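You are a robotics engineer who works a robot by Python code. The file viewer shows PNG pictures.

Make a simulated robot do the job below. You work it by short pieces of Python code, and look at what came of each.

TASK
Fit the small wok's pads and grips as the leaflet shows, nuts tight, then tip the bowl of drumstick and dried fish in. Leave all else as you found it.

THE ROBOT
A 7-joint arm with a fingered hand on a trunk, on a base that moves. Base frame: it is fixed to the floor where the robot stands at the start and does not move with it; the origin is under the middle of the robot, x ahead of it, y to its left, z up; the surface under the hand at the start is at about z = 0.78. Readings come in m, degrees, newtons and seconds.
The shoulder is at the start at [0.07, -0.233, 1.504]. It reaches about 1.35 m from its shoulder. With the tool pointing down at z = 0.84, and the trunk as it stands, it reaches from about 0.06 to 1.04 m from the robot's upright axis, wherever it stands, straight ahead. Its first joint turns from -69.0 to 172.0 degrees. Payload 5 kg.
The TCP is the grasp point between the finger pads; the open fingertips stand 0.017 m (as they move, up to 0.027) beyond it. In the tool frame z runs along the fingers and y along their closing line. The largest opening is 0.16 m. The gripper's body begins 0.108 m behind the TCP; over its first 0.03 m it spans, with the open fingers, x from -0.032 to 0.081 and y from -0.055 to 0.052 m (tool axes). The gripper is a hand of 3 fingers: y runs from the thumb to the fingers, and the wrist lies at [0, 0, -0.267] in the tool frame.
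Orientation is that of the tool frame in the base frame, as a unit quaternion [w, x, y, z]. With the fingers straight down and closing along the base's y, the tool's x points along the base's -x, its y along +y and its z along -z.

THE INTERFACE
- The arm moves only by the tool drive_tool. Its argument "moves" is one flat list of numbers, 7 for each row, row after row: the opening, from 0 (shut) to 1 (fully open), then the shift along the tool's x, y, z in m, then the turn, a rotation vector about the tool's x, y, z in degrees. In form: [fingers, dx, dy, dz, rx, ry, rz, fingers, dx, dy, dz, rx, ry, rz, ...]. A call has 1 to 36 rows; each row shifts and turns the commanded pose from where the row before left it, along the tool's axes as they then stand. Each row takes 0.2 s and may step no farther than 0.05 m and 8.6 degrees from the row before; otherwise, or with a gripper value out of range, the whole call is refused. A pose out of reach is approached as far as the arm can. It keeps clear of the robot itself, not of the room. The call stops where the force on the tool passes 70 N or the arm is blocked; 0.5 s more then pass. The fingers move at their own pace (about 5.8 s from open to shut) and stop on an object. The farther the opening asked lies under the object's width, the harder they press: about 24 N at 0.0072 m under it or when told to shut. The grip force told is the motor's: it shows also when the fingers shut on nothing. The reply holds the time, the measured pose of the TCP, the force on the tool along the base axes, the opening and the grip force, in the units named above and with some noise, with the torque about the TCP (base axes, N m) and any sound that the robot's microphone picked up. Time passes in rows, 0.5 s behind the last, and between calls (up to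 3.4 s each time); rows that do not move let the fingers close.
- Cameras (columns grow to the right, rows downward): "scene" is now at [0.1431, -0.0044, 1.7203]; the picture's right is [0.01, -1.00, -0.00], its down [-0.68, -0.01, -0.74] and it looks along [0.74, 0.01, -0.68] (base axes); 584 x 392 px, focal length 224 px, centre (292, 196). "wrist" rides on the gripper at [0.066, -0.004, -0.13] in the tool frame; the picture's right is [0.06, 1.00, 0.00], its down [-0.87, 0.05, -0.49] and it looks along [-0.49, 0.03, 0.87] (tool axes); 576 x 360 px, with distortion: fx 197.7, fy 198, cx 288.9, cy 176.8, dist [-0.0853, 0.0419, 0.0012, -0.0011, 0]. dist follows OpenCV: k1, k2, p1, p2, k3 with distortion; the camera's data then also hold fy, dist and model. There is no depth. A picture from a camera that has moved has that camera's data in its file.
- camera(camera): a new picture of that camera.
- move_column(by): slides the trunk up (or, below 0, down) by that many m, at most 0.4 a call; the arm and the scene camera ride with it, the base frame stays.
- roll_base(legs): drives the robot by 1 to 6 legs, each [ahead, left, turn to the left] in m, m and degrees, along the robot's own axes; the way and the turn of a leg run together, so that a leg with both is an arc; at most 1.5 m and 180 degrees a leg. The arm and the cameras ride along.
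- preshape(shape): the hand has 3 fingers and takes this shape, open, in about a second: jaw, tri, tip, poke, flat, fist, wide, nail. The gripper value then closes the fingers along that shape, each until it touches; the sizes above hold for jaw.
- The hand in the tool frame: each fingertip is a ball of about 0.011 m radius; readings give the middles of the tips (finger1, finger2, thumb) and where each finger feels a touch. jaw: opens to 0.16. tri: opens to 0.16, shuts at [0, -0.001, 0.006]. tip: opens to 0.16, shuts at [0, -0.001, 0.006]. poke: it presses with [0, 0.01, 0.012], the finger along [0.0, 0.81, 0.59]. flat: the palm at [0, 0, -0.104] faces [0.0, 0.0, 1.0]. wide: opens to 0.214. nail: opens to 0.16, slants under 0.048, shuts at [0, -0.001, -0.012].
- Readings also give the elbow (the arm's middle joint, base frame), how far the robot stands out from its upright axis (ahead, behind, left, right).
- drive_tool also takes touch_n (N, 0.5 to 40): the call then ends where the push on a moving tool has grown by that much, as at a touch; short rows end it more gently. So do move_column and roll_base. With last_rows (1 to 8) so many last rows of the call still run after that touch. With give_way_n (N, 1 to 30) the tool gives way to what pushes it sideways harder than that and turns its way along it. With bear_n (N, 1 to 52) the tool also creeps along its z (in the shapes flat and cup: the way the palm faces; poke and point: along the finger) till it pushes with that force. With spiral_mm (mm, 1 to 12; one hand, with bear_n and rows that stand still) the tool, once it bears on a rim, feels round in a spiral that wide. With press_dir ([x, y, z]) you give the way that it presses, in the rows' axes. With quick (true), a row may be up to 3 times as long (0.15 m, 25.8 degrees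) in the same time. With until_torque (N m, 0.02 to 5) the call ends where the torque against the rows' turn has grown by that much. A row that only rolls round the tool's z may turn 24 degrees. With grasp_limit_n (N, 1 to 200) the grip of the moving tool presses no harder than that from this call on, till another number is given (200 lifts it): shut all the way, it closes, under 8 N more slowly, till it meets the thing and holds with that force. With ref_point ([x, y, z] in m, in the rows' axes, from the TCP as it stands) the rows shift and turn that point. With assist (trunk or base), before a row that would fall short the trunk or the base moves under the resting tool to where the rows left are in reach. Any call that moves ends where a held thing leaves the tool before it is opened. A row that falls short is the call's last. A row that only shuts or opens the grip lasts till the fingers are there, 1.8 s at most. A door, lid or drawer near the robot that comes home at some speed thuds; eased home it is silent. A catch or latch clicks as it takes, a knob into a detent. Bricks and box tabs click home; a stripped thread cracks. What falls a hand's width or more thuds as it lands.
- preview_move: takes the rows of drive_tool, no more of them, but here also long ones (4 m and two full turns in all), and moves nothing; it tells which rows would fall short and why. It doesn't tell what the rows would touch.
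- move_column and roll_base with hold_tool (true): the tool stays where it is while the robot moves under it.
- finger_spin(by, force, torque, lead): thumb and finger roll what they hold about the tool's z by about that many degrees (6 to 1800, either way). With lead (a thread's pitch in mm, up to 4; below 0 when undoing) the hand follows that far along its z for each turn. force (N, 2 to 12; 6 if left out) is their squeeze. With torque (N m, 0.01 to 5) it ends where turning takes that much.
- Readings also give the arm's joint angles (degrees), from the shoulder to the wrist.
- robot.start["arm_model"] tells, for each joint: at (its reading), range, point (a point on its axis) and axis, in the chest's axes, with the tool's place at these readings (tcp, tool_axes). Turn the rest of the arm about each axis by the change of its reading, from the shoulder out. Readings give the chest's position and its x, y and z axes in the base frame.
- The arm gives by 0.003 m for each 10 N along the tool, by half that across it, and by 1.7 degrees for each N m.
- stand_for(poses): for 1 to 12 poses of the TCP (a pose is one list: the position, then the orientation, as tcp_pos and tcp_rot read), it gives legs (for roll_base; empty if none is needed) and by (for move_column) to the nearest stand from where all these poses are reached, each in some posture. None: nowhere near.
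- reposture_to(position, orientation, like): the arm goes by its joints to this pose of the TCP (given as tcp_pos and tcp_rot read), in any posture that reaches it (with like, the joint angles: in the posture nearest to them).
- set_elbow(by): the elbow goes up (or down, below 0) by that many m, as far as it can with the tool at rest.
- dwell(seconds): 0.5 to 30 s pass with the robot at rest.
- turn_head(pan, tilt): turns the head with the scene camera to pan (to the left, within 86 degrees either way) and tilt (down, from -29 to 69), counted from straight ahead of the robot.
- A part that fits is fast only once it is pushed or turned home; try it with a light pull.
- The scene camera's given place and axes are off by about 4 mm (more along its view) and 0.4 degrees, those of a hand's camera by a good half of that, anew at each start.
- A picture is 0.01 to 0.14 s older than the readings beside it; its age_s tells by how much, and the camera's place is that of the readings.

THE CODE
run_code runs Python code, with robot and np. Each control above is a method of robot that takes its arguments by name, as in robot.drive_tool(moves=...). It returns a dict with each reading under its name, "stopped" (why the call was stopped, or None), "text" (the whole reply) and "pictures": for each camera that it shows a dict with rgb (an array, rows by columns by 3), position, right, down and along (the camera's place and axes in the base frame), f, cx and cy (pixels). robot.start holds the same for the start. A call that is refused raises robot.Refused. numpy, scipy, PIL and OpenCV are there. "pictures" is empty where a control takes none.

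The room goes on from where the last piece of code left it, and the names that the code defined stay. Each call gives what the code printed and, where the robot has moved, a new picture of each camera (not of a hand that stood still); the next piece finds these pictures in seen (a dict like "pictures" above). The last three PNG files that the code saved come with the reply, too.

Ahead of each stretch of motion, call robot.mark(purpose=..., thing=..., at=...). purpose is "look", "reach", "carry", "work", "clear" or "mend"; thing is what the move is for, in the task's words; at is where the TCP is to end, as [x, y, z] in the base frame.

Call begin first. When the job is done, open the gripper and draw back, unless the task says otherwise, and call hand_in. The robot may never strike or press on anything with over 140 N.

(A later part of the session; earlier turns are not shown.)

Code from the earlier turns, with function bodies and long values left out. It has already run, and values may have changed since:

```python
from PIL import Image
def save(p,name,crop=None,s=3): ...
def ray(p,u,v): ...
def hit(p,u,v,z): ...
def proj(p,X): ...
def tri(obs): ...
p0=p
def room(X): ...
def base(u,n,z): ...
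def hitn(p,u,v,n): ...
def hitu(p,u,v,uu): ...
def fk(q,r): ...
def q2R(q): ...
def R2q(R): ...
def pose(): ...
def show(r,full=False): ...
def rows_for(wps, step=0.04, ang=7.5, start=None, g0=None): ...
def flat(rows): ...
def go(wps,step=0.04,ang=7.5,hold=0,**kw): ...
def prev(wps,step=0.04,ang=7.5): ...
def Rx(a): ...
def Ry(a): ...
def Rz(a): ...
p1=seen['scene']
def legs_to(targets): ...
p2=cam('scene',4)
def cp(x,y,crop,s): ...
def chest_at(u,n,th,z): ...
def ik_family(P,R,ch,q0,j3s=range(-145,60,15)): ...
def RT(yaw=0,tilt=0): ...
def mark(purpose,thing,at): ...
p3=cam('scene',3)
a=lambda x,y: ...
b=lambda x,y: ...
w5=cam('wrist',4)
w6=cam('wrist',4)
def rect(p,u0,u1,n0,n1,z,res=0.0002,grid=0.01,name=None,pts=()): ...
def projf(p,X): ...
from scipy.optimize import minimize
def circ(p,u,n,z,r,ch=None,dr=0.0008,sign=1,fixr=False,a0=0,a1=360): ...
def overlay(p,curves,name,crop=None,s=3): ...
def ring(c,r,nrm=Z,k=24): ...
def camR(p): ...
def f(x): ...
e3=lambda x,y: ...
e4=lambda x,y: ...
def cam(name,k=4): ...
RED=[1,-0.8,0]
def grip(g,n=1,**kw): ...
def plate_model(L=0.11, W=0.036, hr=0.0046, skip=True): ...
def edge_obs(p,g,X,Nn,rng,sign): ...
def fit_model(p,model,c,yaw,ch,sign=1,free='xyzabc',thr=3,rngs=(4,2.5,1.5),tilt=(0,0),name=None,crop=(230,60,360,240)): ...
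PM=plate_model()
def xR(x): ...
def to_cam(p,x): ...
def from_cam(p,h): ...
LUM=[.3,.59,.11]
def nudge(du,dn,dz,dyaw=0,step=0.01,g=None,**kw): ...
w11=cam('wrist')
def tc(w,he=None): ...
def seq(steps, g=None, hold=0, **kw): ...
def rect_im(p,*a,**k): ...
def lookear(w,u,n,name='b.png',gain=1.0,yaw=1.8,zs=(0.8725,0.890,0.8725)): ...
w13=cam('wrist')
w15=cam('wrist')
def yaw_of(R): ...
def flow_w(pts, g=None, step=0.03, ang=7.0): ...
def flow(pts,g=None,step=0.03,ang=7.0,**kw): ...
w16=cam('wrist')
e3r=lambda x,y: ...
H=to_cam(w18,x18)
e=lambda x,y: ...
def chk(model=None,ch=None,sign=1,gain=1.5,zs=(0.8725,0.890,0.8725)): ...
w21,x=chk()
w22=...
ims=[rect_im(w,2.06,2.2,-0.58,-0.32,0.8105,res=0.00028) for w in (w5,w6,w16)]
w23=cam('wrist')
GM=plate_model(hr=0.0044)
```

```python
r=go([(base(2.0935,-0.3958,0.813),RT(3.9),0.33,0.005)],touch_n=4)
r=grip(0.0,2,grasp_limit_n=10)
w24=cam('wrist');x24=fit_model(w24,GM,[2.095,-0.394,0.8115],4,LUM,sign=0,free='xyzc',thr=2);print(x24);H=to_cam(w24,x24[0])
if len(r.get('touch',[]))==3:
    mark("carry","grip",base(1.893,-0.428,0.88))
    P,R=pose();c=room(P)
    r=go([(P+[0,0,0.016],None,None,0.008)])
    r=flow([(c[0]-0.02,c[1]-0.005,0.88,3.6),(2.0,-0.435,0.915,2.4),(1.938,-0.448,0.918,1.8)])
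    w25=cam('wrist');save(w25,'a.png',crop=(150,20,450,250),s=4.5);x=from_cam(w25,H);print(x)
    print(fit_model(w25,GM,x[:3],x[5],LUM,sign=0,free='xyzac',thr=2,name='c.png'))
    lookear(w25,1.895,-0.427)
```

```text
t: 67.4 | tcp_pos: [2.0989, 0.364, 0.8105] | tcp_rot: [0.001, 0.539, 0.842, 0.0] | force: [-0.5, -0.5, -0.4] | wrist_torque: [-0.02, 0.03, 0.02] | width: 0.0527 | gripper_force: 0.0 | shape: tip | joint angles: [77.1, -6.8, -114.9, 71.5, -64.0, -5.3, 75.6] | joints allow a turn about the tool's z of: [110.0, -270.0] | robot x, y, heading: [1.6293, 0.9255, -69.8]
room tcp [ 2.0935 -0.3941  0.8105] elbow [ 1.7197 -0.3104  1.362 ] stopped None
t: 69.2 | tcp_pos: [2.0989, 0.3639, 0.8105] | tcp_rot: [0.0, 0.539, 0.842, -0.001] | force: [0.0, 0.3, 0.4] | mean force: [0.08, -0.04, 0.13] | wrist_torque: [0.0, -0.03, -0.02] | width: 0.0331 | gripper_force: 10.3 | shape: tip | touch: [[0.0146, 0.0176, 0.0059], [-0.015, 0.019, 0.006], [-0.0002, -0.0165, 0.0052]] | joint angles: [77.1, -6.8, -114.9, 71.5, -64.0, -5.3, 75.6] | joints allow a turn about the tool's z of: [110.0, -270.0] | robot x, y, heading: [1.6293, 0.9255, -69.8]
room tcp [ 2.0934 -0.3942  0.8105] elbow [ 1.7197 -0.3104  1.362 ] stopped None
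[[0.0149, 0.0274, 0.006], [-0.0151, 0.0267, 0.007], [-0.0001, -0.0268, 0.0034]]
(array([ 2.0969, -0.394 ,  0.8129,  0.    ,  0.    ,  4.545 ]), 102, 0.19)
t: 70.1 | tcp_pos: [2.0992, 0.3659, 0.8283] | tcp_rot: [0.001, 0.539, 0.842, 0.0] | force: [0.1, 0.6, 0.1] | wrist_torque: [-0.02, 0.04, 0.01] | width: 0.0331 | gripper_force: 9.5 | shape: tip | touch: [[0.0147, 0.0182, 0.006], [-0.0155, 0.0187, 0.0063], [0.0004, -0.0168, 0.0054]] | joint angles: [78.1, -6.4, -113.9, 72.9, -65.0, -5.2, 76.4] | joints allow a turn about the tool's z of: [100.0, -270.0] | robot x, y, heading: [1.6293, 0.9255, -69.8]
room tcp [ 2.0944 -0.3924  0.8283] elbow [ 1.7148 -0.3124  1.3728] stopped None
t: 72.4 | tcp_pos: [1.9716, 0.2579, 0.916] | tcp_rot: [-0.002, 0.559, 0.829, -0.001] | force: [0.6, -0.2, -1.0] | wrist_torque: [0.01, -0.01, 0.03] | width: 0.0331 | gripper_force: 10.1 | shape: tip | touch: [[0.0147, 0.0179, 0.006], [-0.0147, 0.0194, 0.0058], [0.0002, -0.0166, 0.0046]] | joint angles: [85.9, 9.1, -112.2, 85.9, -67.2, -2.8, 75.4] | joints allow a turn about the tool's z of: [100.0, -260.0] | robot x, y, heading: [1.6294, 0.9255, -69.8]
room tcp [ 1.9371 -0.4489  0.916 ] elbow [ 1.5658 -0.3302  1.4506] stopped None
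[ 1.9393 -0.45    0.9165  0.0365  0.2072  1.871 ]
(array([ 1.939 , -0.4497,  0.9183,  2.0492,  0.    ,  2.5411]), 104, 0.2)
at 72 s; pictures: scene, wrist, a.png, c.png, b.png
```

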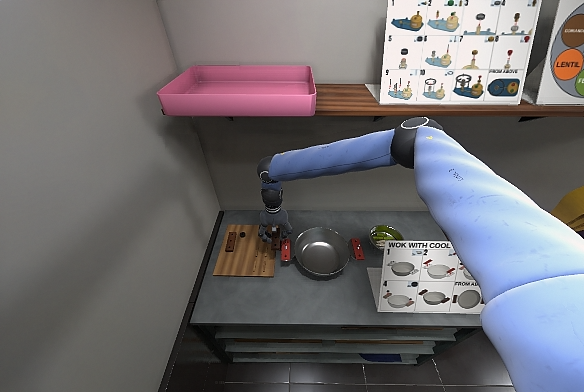

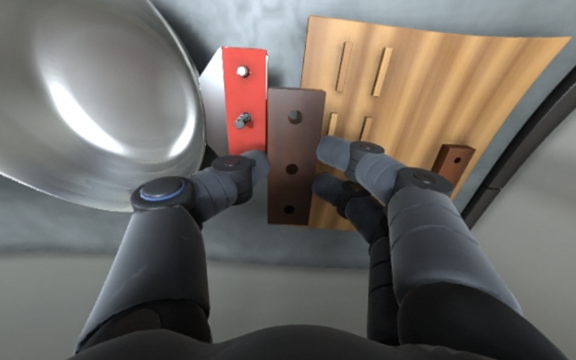

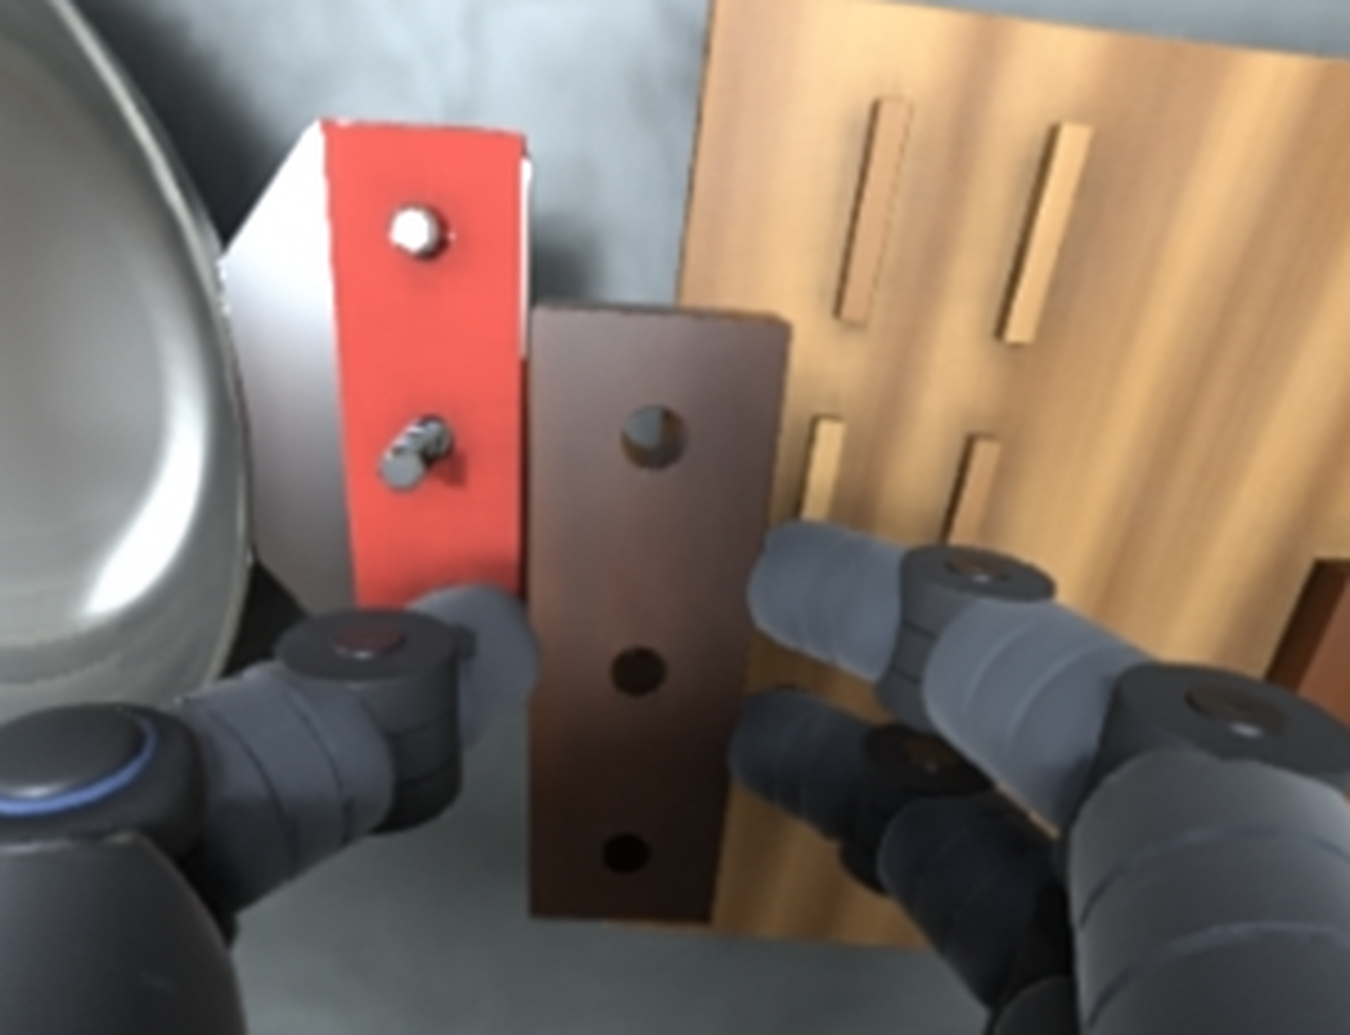

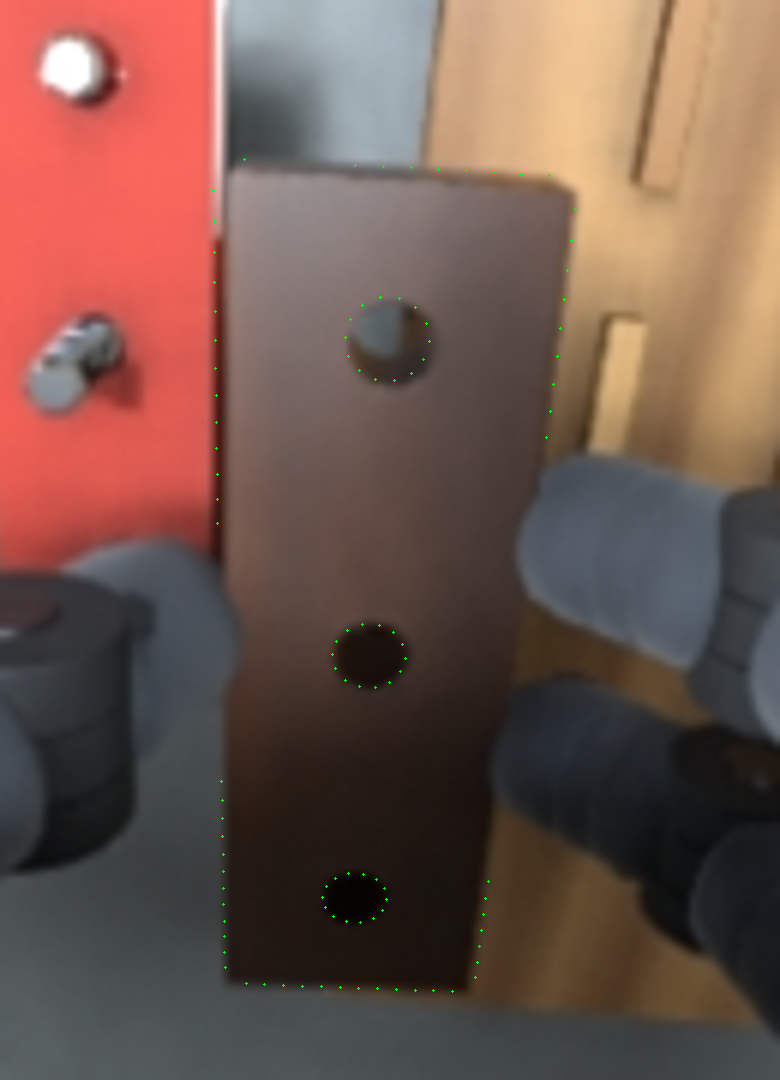

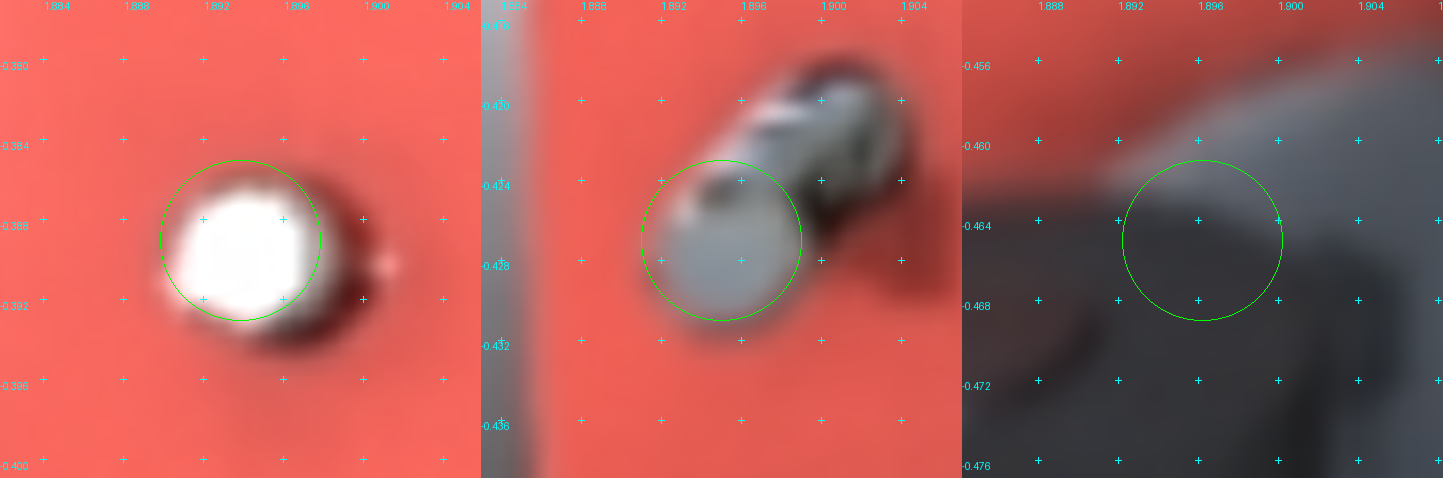

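```python
def grip_model(left_near=True):
    pts,nr=plate_model(hr=0.0045)
    pts[(nr[:,1]==1)&(pts[:,1]>0.054),2]=-0.014
    m=np.ones(len(pts),bool)
    if not left_near: m=~((pts[:,0]<-0.0179)&(pts[:,1]>0))
    return pts[m],nr[m]
GM=grip_model();GH=(GM[0][-42:],GM[1][-42:])
x=from_cam(w25,H)
print(fit_model(w25,GH,x[:3],x[5],LUM,sign=1,free='xyzc',thr=1.5,rngs=(2,1.5)))
print(fit_model(w25,grip_model(False),x[:3],x[5],LUM,sign=0,free='xyzac',thr=1.5,rngs=(1.5,1.2)))
x25=fit_model(w25,grip_model(False),x[:3],x[5],LUM,sign=0,free='xyzc',thr=1.5,rngs=(1.5,1.2),name='a.png');print(x25)
x24=fit_model(w24,GM,[2.0969,-0.394,0.8125],4.5,LUM,sign=0,free='xyzc',thr=1.5,rngs=(1.5,1.2));print(x24,from_cam(w25,to_cam(w24,x24[0])))
H=to_cam(w25,x25[0])
```

```text
(array([ 1.9394, -0.4511,  0.9151,  0.    ,  0.    ,  1.9147]), 41, 0.12)
(array([ 1.9393, -0.4512,  0.915 ,  0.2421,  0.    ,  1.8618]), 93, 0.09)
(array([ 1.9394, -0.4512,  0.9149,  0.    ,  0.    ,  1.8173]), 91, 0.08)
(array([ 2.0968, -0.3952,  0.8114,  0.    ,  0.    ,  4.6245]), 97, 0.09) [ 1.9393 -0.4512  0.915   0.0365  0.2072  1.9505]
at 72 s; pictures: a.png
```

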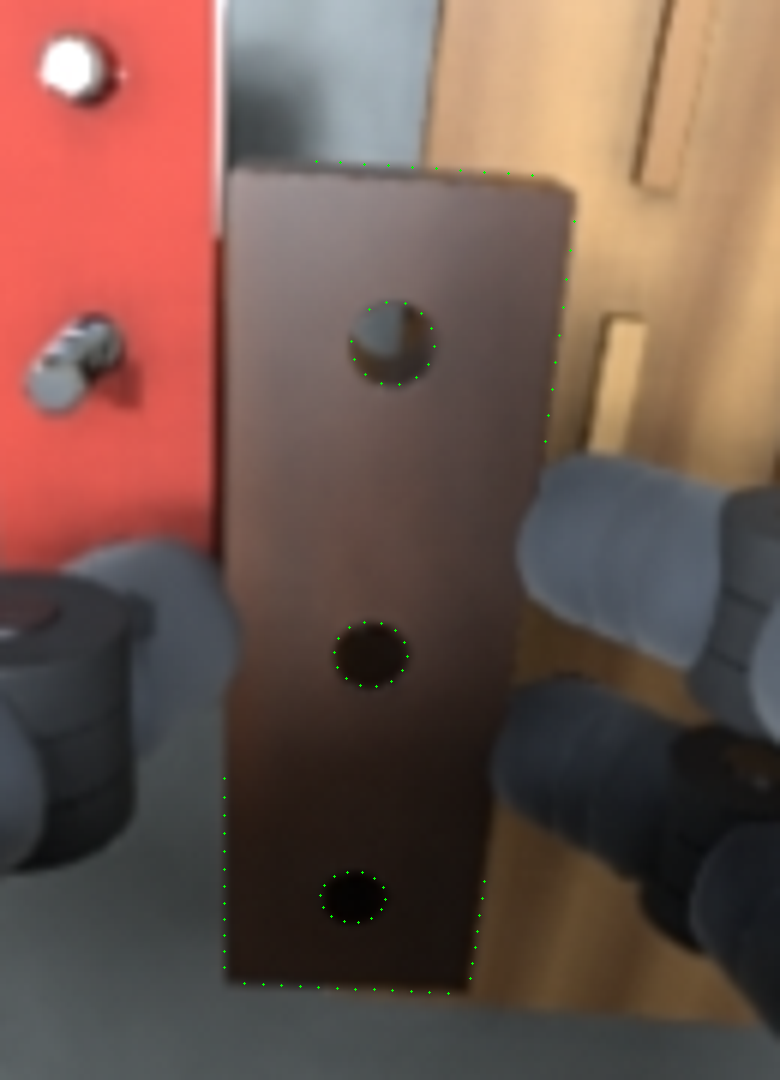

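```python
def chkg(gain=1.6):
    w=cam('wrist');save(w,'a.png',crop=(220,60,370,240),s=6);x=from_cam(w,H);print(x)
    f=fit_model(w,GH,x[:3],x[5],LUM,sign=1,free='xyzc',thr=1.5,rngs=(2.5,1.5));print(f);x=f[0]
    f=fit_model(w,grip_model(False),x[:3],x[5],LUM,sign=0,free='xyzac',thr=1.5,rngs=(1.2,1.0));print(f)
    lookear(w,*x[:2],gain=gain,yaw=x[5],zs=(0.873,0.891,0.873));return w,x
r=seq([(-0.038,0.0205,-0.001,0,0.012),(-0.006,0.0033,-0.006,0,0.005)])
w26,x=chkg()
rect(w26,1.85,1.93,-0.42,-0.36,0.865,res=0.00008,name='c.png')
```

```text
t: 73.9 | tcp_pos: [1.921, 0.2635, 0.9102] | tcp_rot: [-0.001, 0.559, 0.829, -0.001] | force: [-0.2, -0.1, 0.2] | wrist_torque: [-0.03, 0.03, -0.02] | width: 0.0331 | gripper_force: 9.9 | shape: tip | touch: [[0.015, 0.0181, 0.0057], [-0.015, 0.0186, 0.0061], [-0.0002, -0.0179, 0.0053]] | joint angles: [85.6, 13.9, -112.4, 91.9, -66.9, -5.4, 76.2] | joints allow a turn about the tool's z of: [100.0, -260.0] | robot x, y, heading: [1.6294, 0.9255, -69.8]
room tcp [ 1.8916 -0.4259  0.9102] elbow [ 1.5188 -0.3215  1.4453] stopped None
[ 1.8951 -0.4269  0.9108 -0.0663  0.0693  1.8356]
(array([ 1.8951, -0.4268,  0.9113,  0.    ,  0.    ,  1.8729]), 42, 0.09)
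(array([ 1.8951, -0.4269,  0.9111,  0.1214,  0.    ,  1.8796]), 85, 0.1)
at 74 s; pictures: scene, wrist, a.png, b.png, c.png
```

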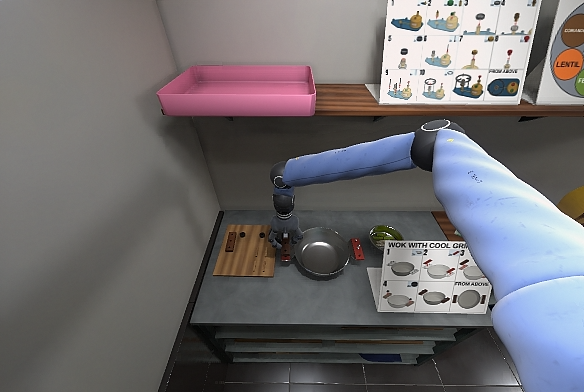

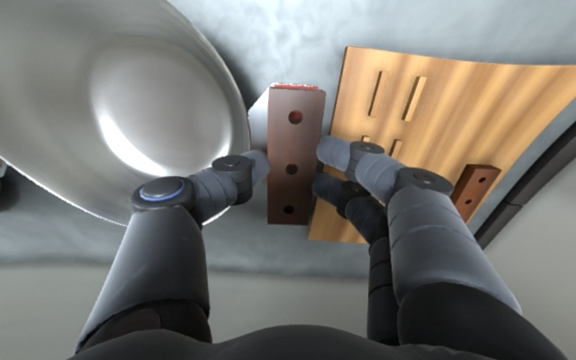

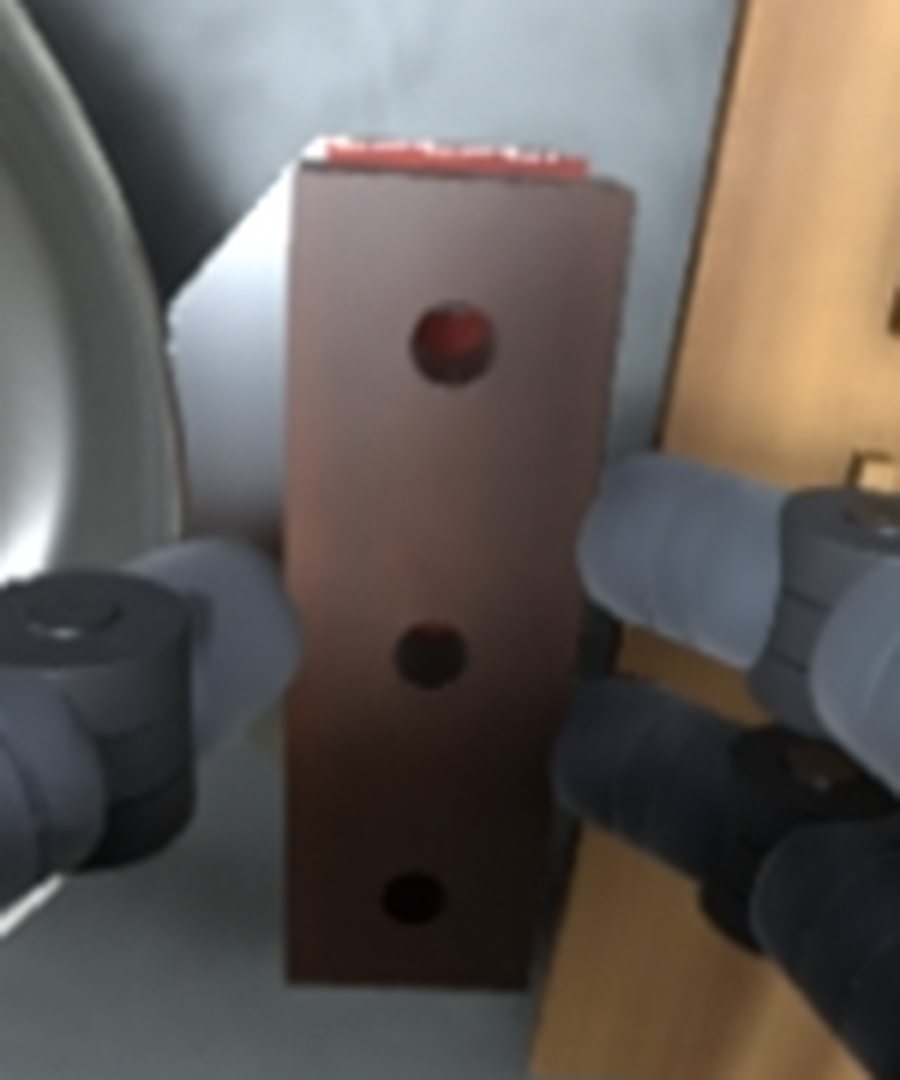

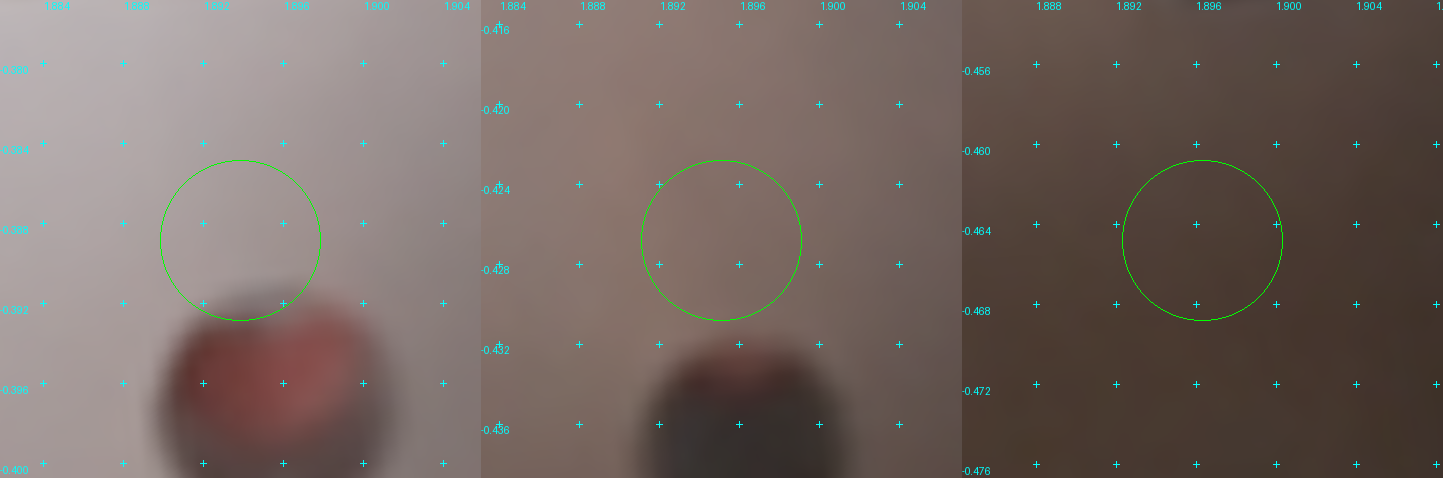

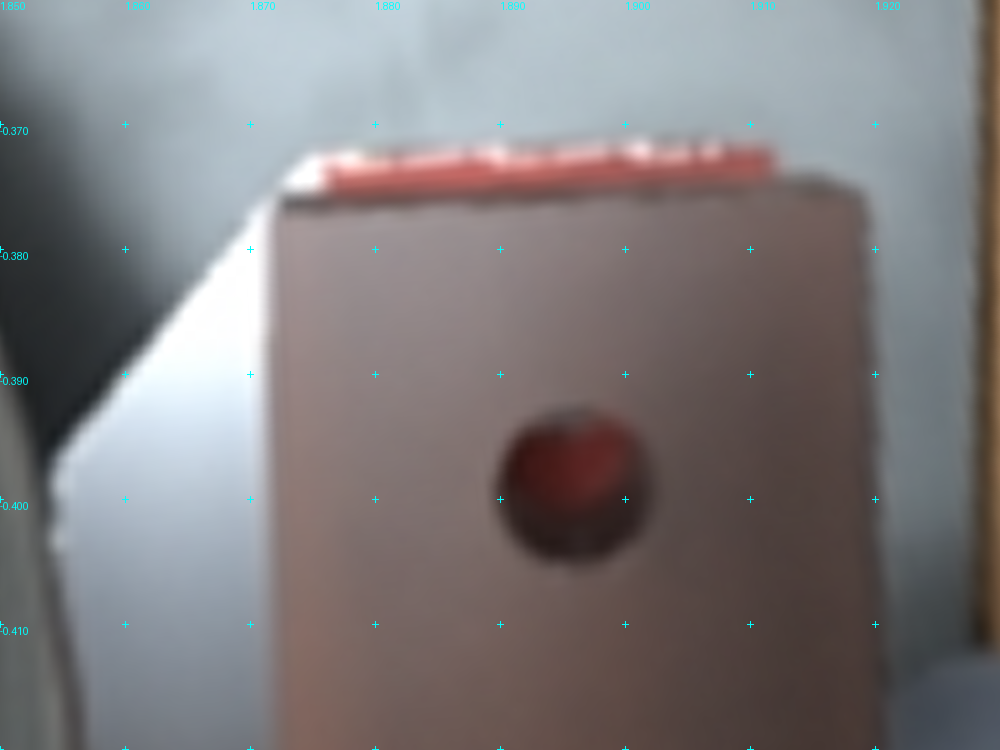

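```python
def reg(wa,wb,boxes,z=0.863,res=0.0002):
    # shift d such that wb(x+d) ~ wa(x), with a gain and offset for each box and colour
    from scipy.ndimage import gaussian_filter
    def hp(im): return im-gaussian_filter(im,(12,12,0))
    A=[hp(rect(wa,*b,z,res=res)) for b in boxes]
    def f(d):
        s=0
        for a,b in zip(A,boxes):
            q=dict(wb);q['position']=wb['position']-base(d[0]*1e-3,d[1]*1e-3,0)
            B=hp(rect(q,*b,z,res=res));s-=(a*B).sum()/np.sqrt((a*a).sum()*(B*B).sum())
        return s/len(A)
    s=minimize(f,[0,0],method='Nelder-Mead',options=dict(initial_simplex=[[0,0],[1,0],[0,1]],xatol=0.02));return s.x*1e-3,-s.fun
BL=[(1.868,1.917,-0.3742,-0.367),(1.856,1.869,-0.397,-0.377),(1.850,1.860,-0.42,-0.404),(1.83,1.852,-0.39,-0.355)]
print(reg(w15,w26,BL));print(reg(w15,w26,BL[:1]),reg(w15,w26,BL[1:]))
print(reg(w15,w11,BL[1:]),reg(w15,w13,BL[1:]))
lookear(w15,1.8957,-0.4279,zs=(0.873,0.891,0.873))
lookear(w22,1.5715,-0.4375,name='a.png',zs=(0.872,0.890,0.872))
rect(w15,1.85,1.93,-0.42,-0.36,0.865,res=0.00008,name='c.png')
```

```text
(array([-0.0003,  0.0004]), np.float64(0.8898546695709229))
(array([0.0012, 0.0006]), np.float64(0.7793446183204651)) (array([-0.0003,  0.0004]), np.float64(0.9459666609764099))
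(array([-0.0005,  0.0002]), np.float64(0.9612283706665039)) (array([-0.0001,  0.0016]), np.float64(0.9295885562896729))
at 74 s; pictures: b.png, a.png, c.png
```

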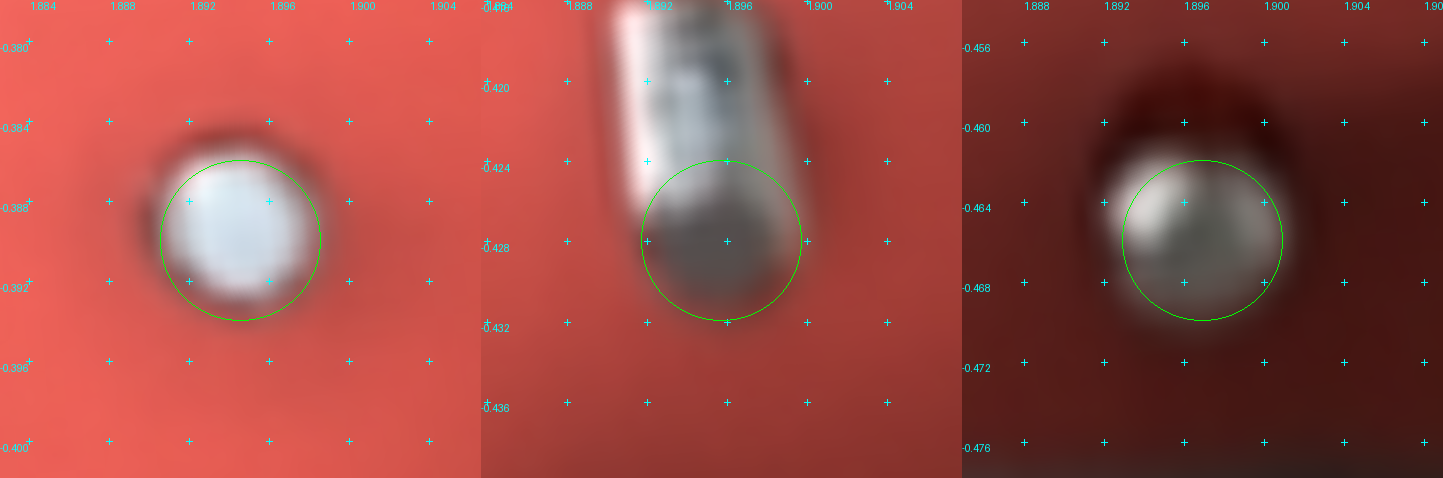

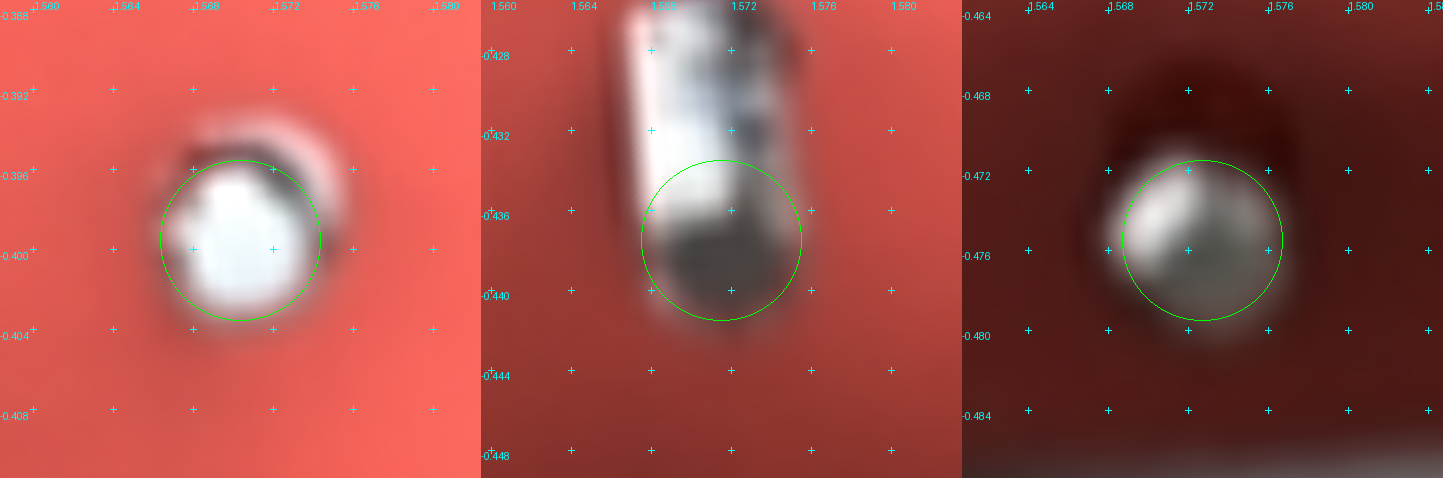

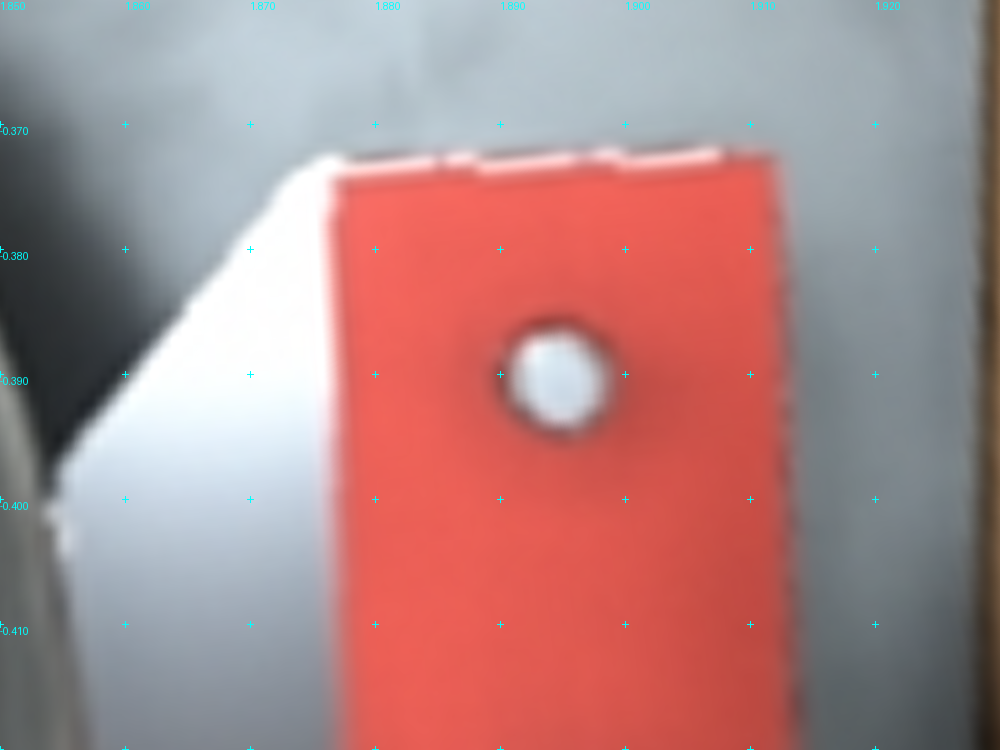

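```python
r=seq([(0,0,-0.004,0,0.002),(0,0,-0.007,0,0.0012),(0,0,-0.009,0,0.002)],touch_n=3)
w27,x=chkg()
```

```text
t: 76.9 | tcp_pos: [1.9234, 0.2647, 0.8891] | tcp_rot: [-0.002, 0.559, 0.829, -0.001] | force: [0.0, -0.1, 0.4] | wrist_torque: [-0.03, -0.02, 0.02] | width: 0.0318 | gripper_force: 10.5 | shape: tip | touch: [[0.0149, 0.018, 0.0057], [-0.0147, 0.0187, 0.0055], [-0.0006, -0.0185, 0.0052]] | joint angles: [84.2, 13.4, -113.2, 90.5, -65.8, -6.1, 75.4] | joints allow a turn about the tool's z of: [100.0, -260.0] | robot x, y, heading: [1.6293, 0.9255, -69.8]
room tcp [ 1.8943 -0.4257  0.8891] elbow [ 1.5253 -0.3223  1.4324] stopped None
[ 1.8966 -0.4262  0.8885  0.0097  0.0324  1.8808]
(array([ 1.8963, -0.4261,  0.8888,  0.    ,  0.    ,  1.7183]), 35, 0.21)
(array([ 1.8963, -0.426 ,  0.8892,  0.6405,  0.    ,  1.8523]), 85, 0.19)
at 77 s; pictures: scene, wrist, a.png, b.png
```

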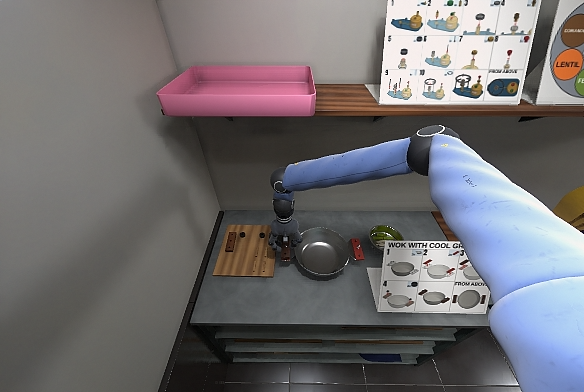

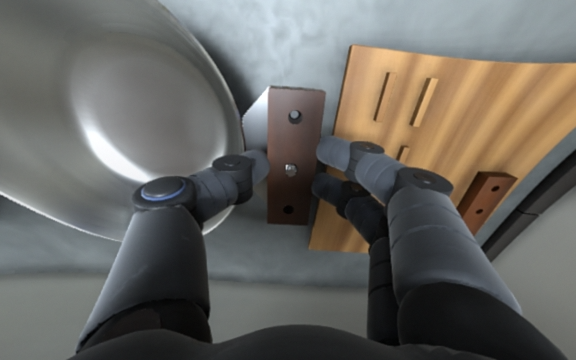

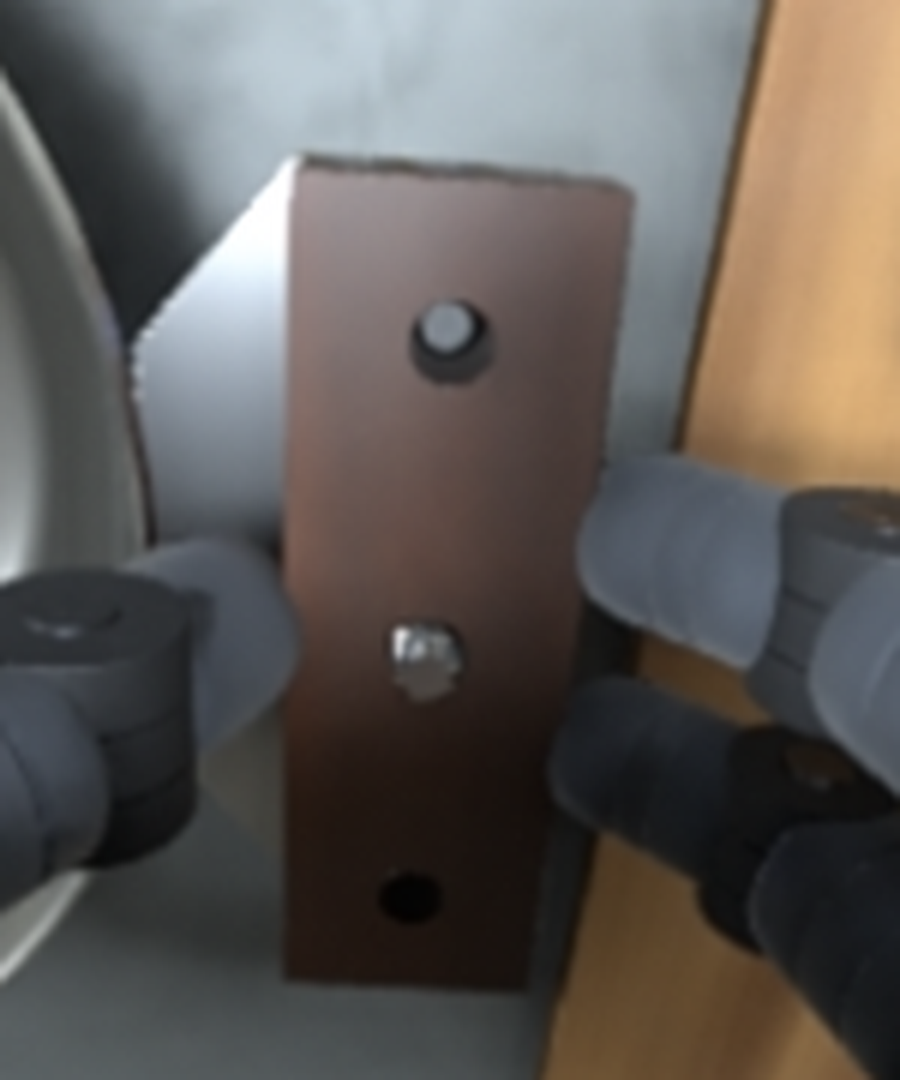

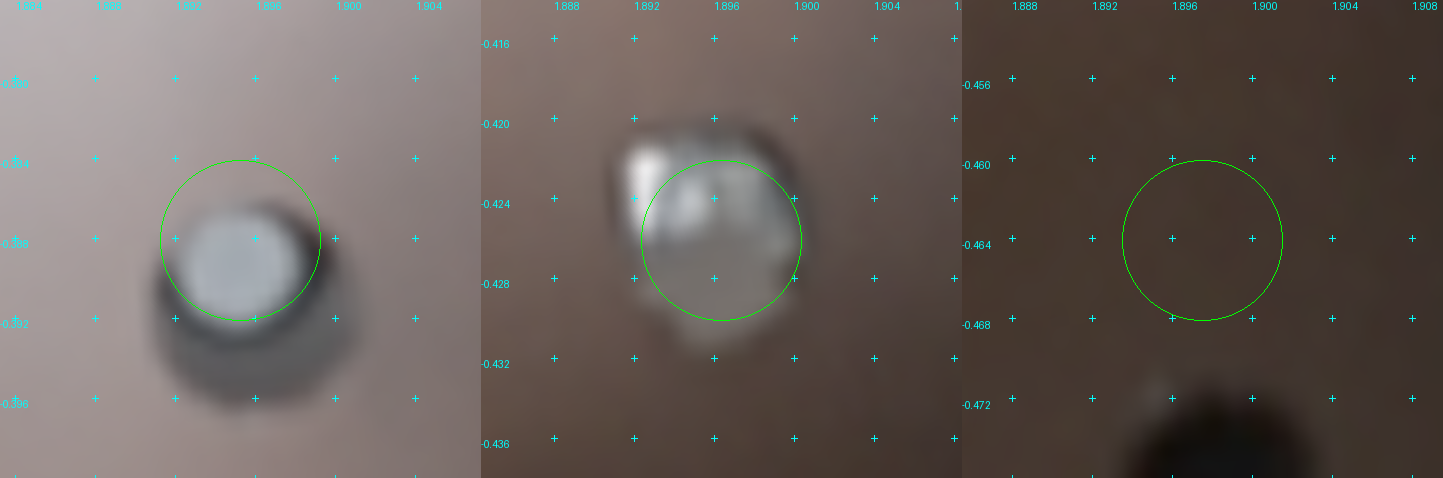

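```python
r=seq([(-0.0003,-0.0006,-0.0005,0,0.001),(0,0,-0.006,0,0.0015),(0,0,-0.004,0,0.001)],touch_n=3,hold=2)
w28,x=chkg()
```

```text
t: 79.9 | tcp_pos: [1.9232, 0.2627, 0.8802] | tcp_rot: [-0.002, 0.559, 0.829, -0.001] | force: [0.4, -0.7, 1.6] | mean force: [-0.13, -0.26, 2.48] | wrist_torque: [0.06, 0.02, 0.04] | width: 0.0321 | gripper_force: 10.1 | shape: tip | touch: [[0.0149, 0.0184, 0.0069], [-0.0158, 0.0182, 0.0063], [0.0002, -0.0177, 0.0054]] | joint angles: [83.6, 13.2, -113.4, 89.6, -65.4, -6.3, 74.7] | joints allow a turn about the tool's z of: [100.0, -260.0] | robot x, y, heading: [1.6293, 0.9255, -69.8] | stopped in row 11: the force on the tool changed by as much as was asked; the commanded pose now lies on the row's line, as far along as the tool got
room tcp [ 1.8934 -0.4275  0.8802] elbow [ 1.524  -0.3259  1.4276] stopped stopped in row 11: the force on the tool changed by as much as was asked; the commanded pose now lies on the row's line, as far along as the tool got
[ 1.8962 -0.427   0.8797  0.066  -0.0166  1.9106]
(array([ 1.8958, -0.4269,  0.8801,  0.    ,  0.    ,  1.858 ]), 30, 0.21)
(array([ 1.896 , -0.4272,  0.8798,  0.302 ,  0.    ,  1.8452]), 88, 0.17)
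at 80 s; pictures: scene, wrist, a.png, b.png
```

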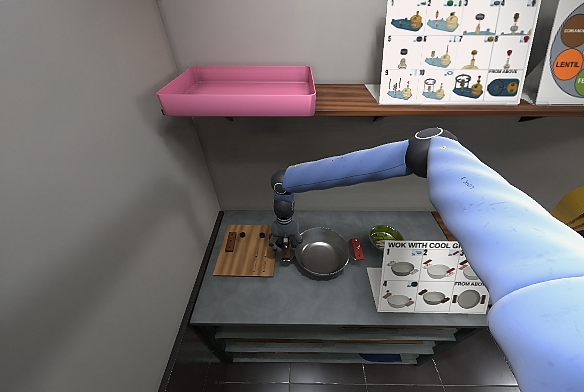

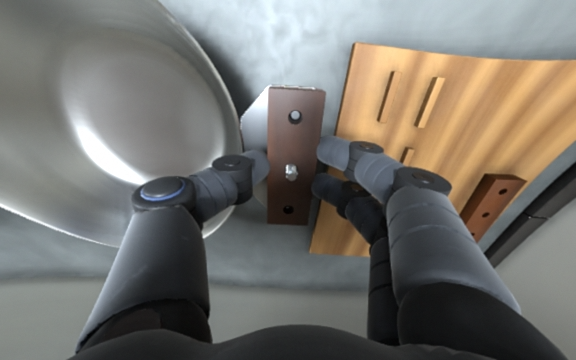

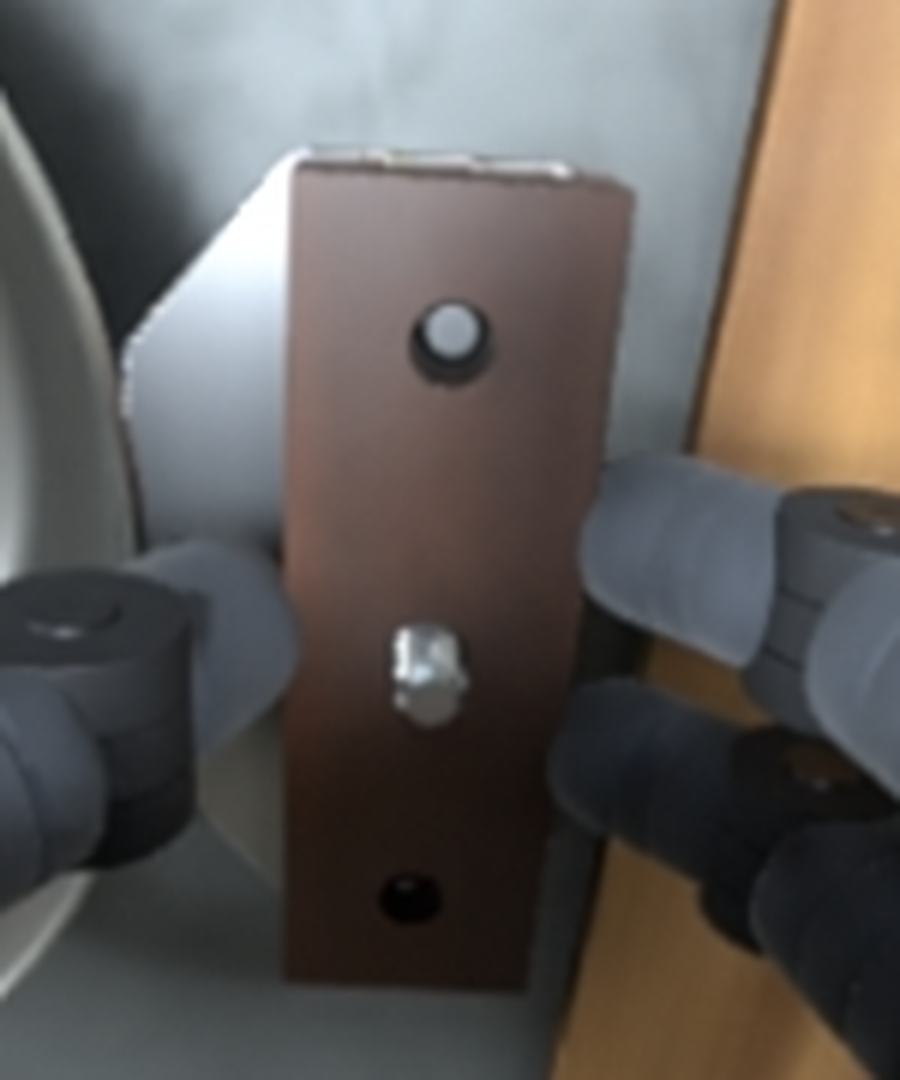

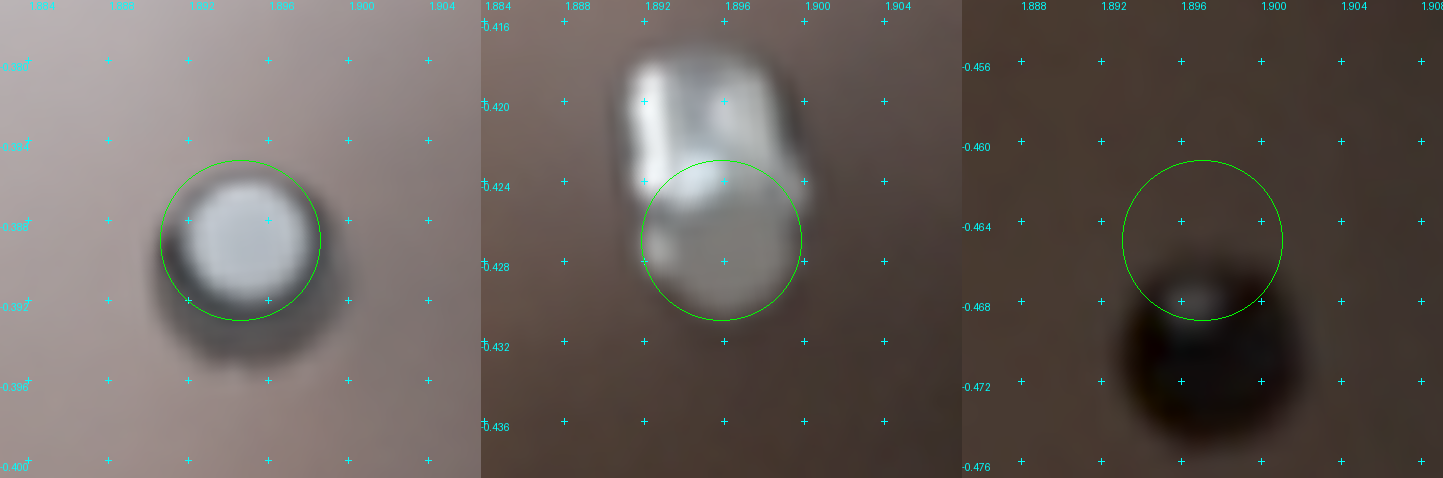

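```python
P,R=pose();mark("clear","grip",P+[0,0,0.036])
r=go([(None,None,0.32),(P+[0,0,0.036],None,0.32,0.015)])
w29=cam('wrist');save(w29,'b.png',crop=(210,40,380,230),s=6)
print(fit_model(w29,grip_model(False),[1.8958,-0.427,0.8795],1.8,LUM,sign=0,free='xyzac',thr=1.5,rngs=(2,1.2)))
print('wall',room(tri([(p3,*cp(554,527,(0,0),2.5)),(p2,*cp(228,62,(140,185),7)),(p1,818/2.5,290/2.5),(p0,711/2.5,286/2.5)])[0]))
W=flow_w([(2.0,-0.46,0.915,2),(2.14,-0.498,0.88,2.4),(2.1655,-0.5065,0.84,2.4)],0.32,0.04)
pr=prev(W,ang=8.5)
if 'every row is in reach' in pr['text']:
    mark("reach","grip",base(2.1655,-0.5065,0.812))
    r=go(W,ang=8.5)
    w30=cam('wrist');save(w30,'a.png',crop=(150,40,450,270),s=4.5)
    print(fit_model(tc(w30),GM,[2.167,-0.506,0.811],2.4,LUM,sign=0,free='xyzc',thr=1.5))
```

```text
t: 82.0 | tcp_pos: [1.922, 0.2622, 0.9185] | tcp_rot: [-0.001, 0.559, 0.829, -0.001] | force: [-0.5, 0.0, 1.9] | wrist_torque: [0.03, 0.01, 0.01] | width: 0.0502 | gripper_force: 0.0 | shape: tip | joint angles: [85.7, 14.2, -111.7, 92.1, -67.6, -5.3, 76.2] | joints allow a turn about the tool's z of: [100.0, -260.0] | robot x, y, heading: [1.6293, 0.9255, -69.8]
room tcp [ 1.8921 -0.4275  0.9185] elbow [ 1.5164 -0.3229  1.4455] stopped None
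(array([ 1.8959, -0.428 ,  0.88  ,  0.5254,  0.    ,  1.5881]), 86, 0.14)
wall [ 2.2739 -0.7343  0.7885]
9 rows
every row is in reach
fingertips at the last pose, as now bent (base frame): [[2.234, 0.314, 0.831], [2.245, 0.286, 0.831], [2.172, 0.271, 0.833]]
t: 84.8 | tcp_pos: [2.2056, 0.2864, 0.8363] | tcp_rot: [-0.001, 0.551, 0.834, -0.002] | force: [1.0, -0.1, 1.0] | wrist_torque: [0.02, -0.01, 0.02] | width: 0.0498 | gripper_force: 0.1 | shape: tip | joint angles: [76.1, -20.2, -115.7, 40.1, -66.6, 6.4, 62.1] | joints allow a turn about the tool's z of: [130.0, -60.0] | robot x, y, heading: [1.6294, 0.9255, -69.8]
room tcp [ 2.1662 -0.5042  0.8363] elbow [ 1.8415 -0.2704  1.3625] stopped None
(array([ 2.1693, -0.5065,  0.8113,  0.    ,  0.    ,  2.4785]), 100, 0.15)
at 85 s; pictures: scene, wrist, b.png, a.png
```

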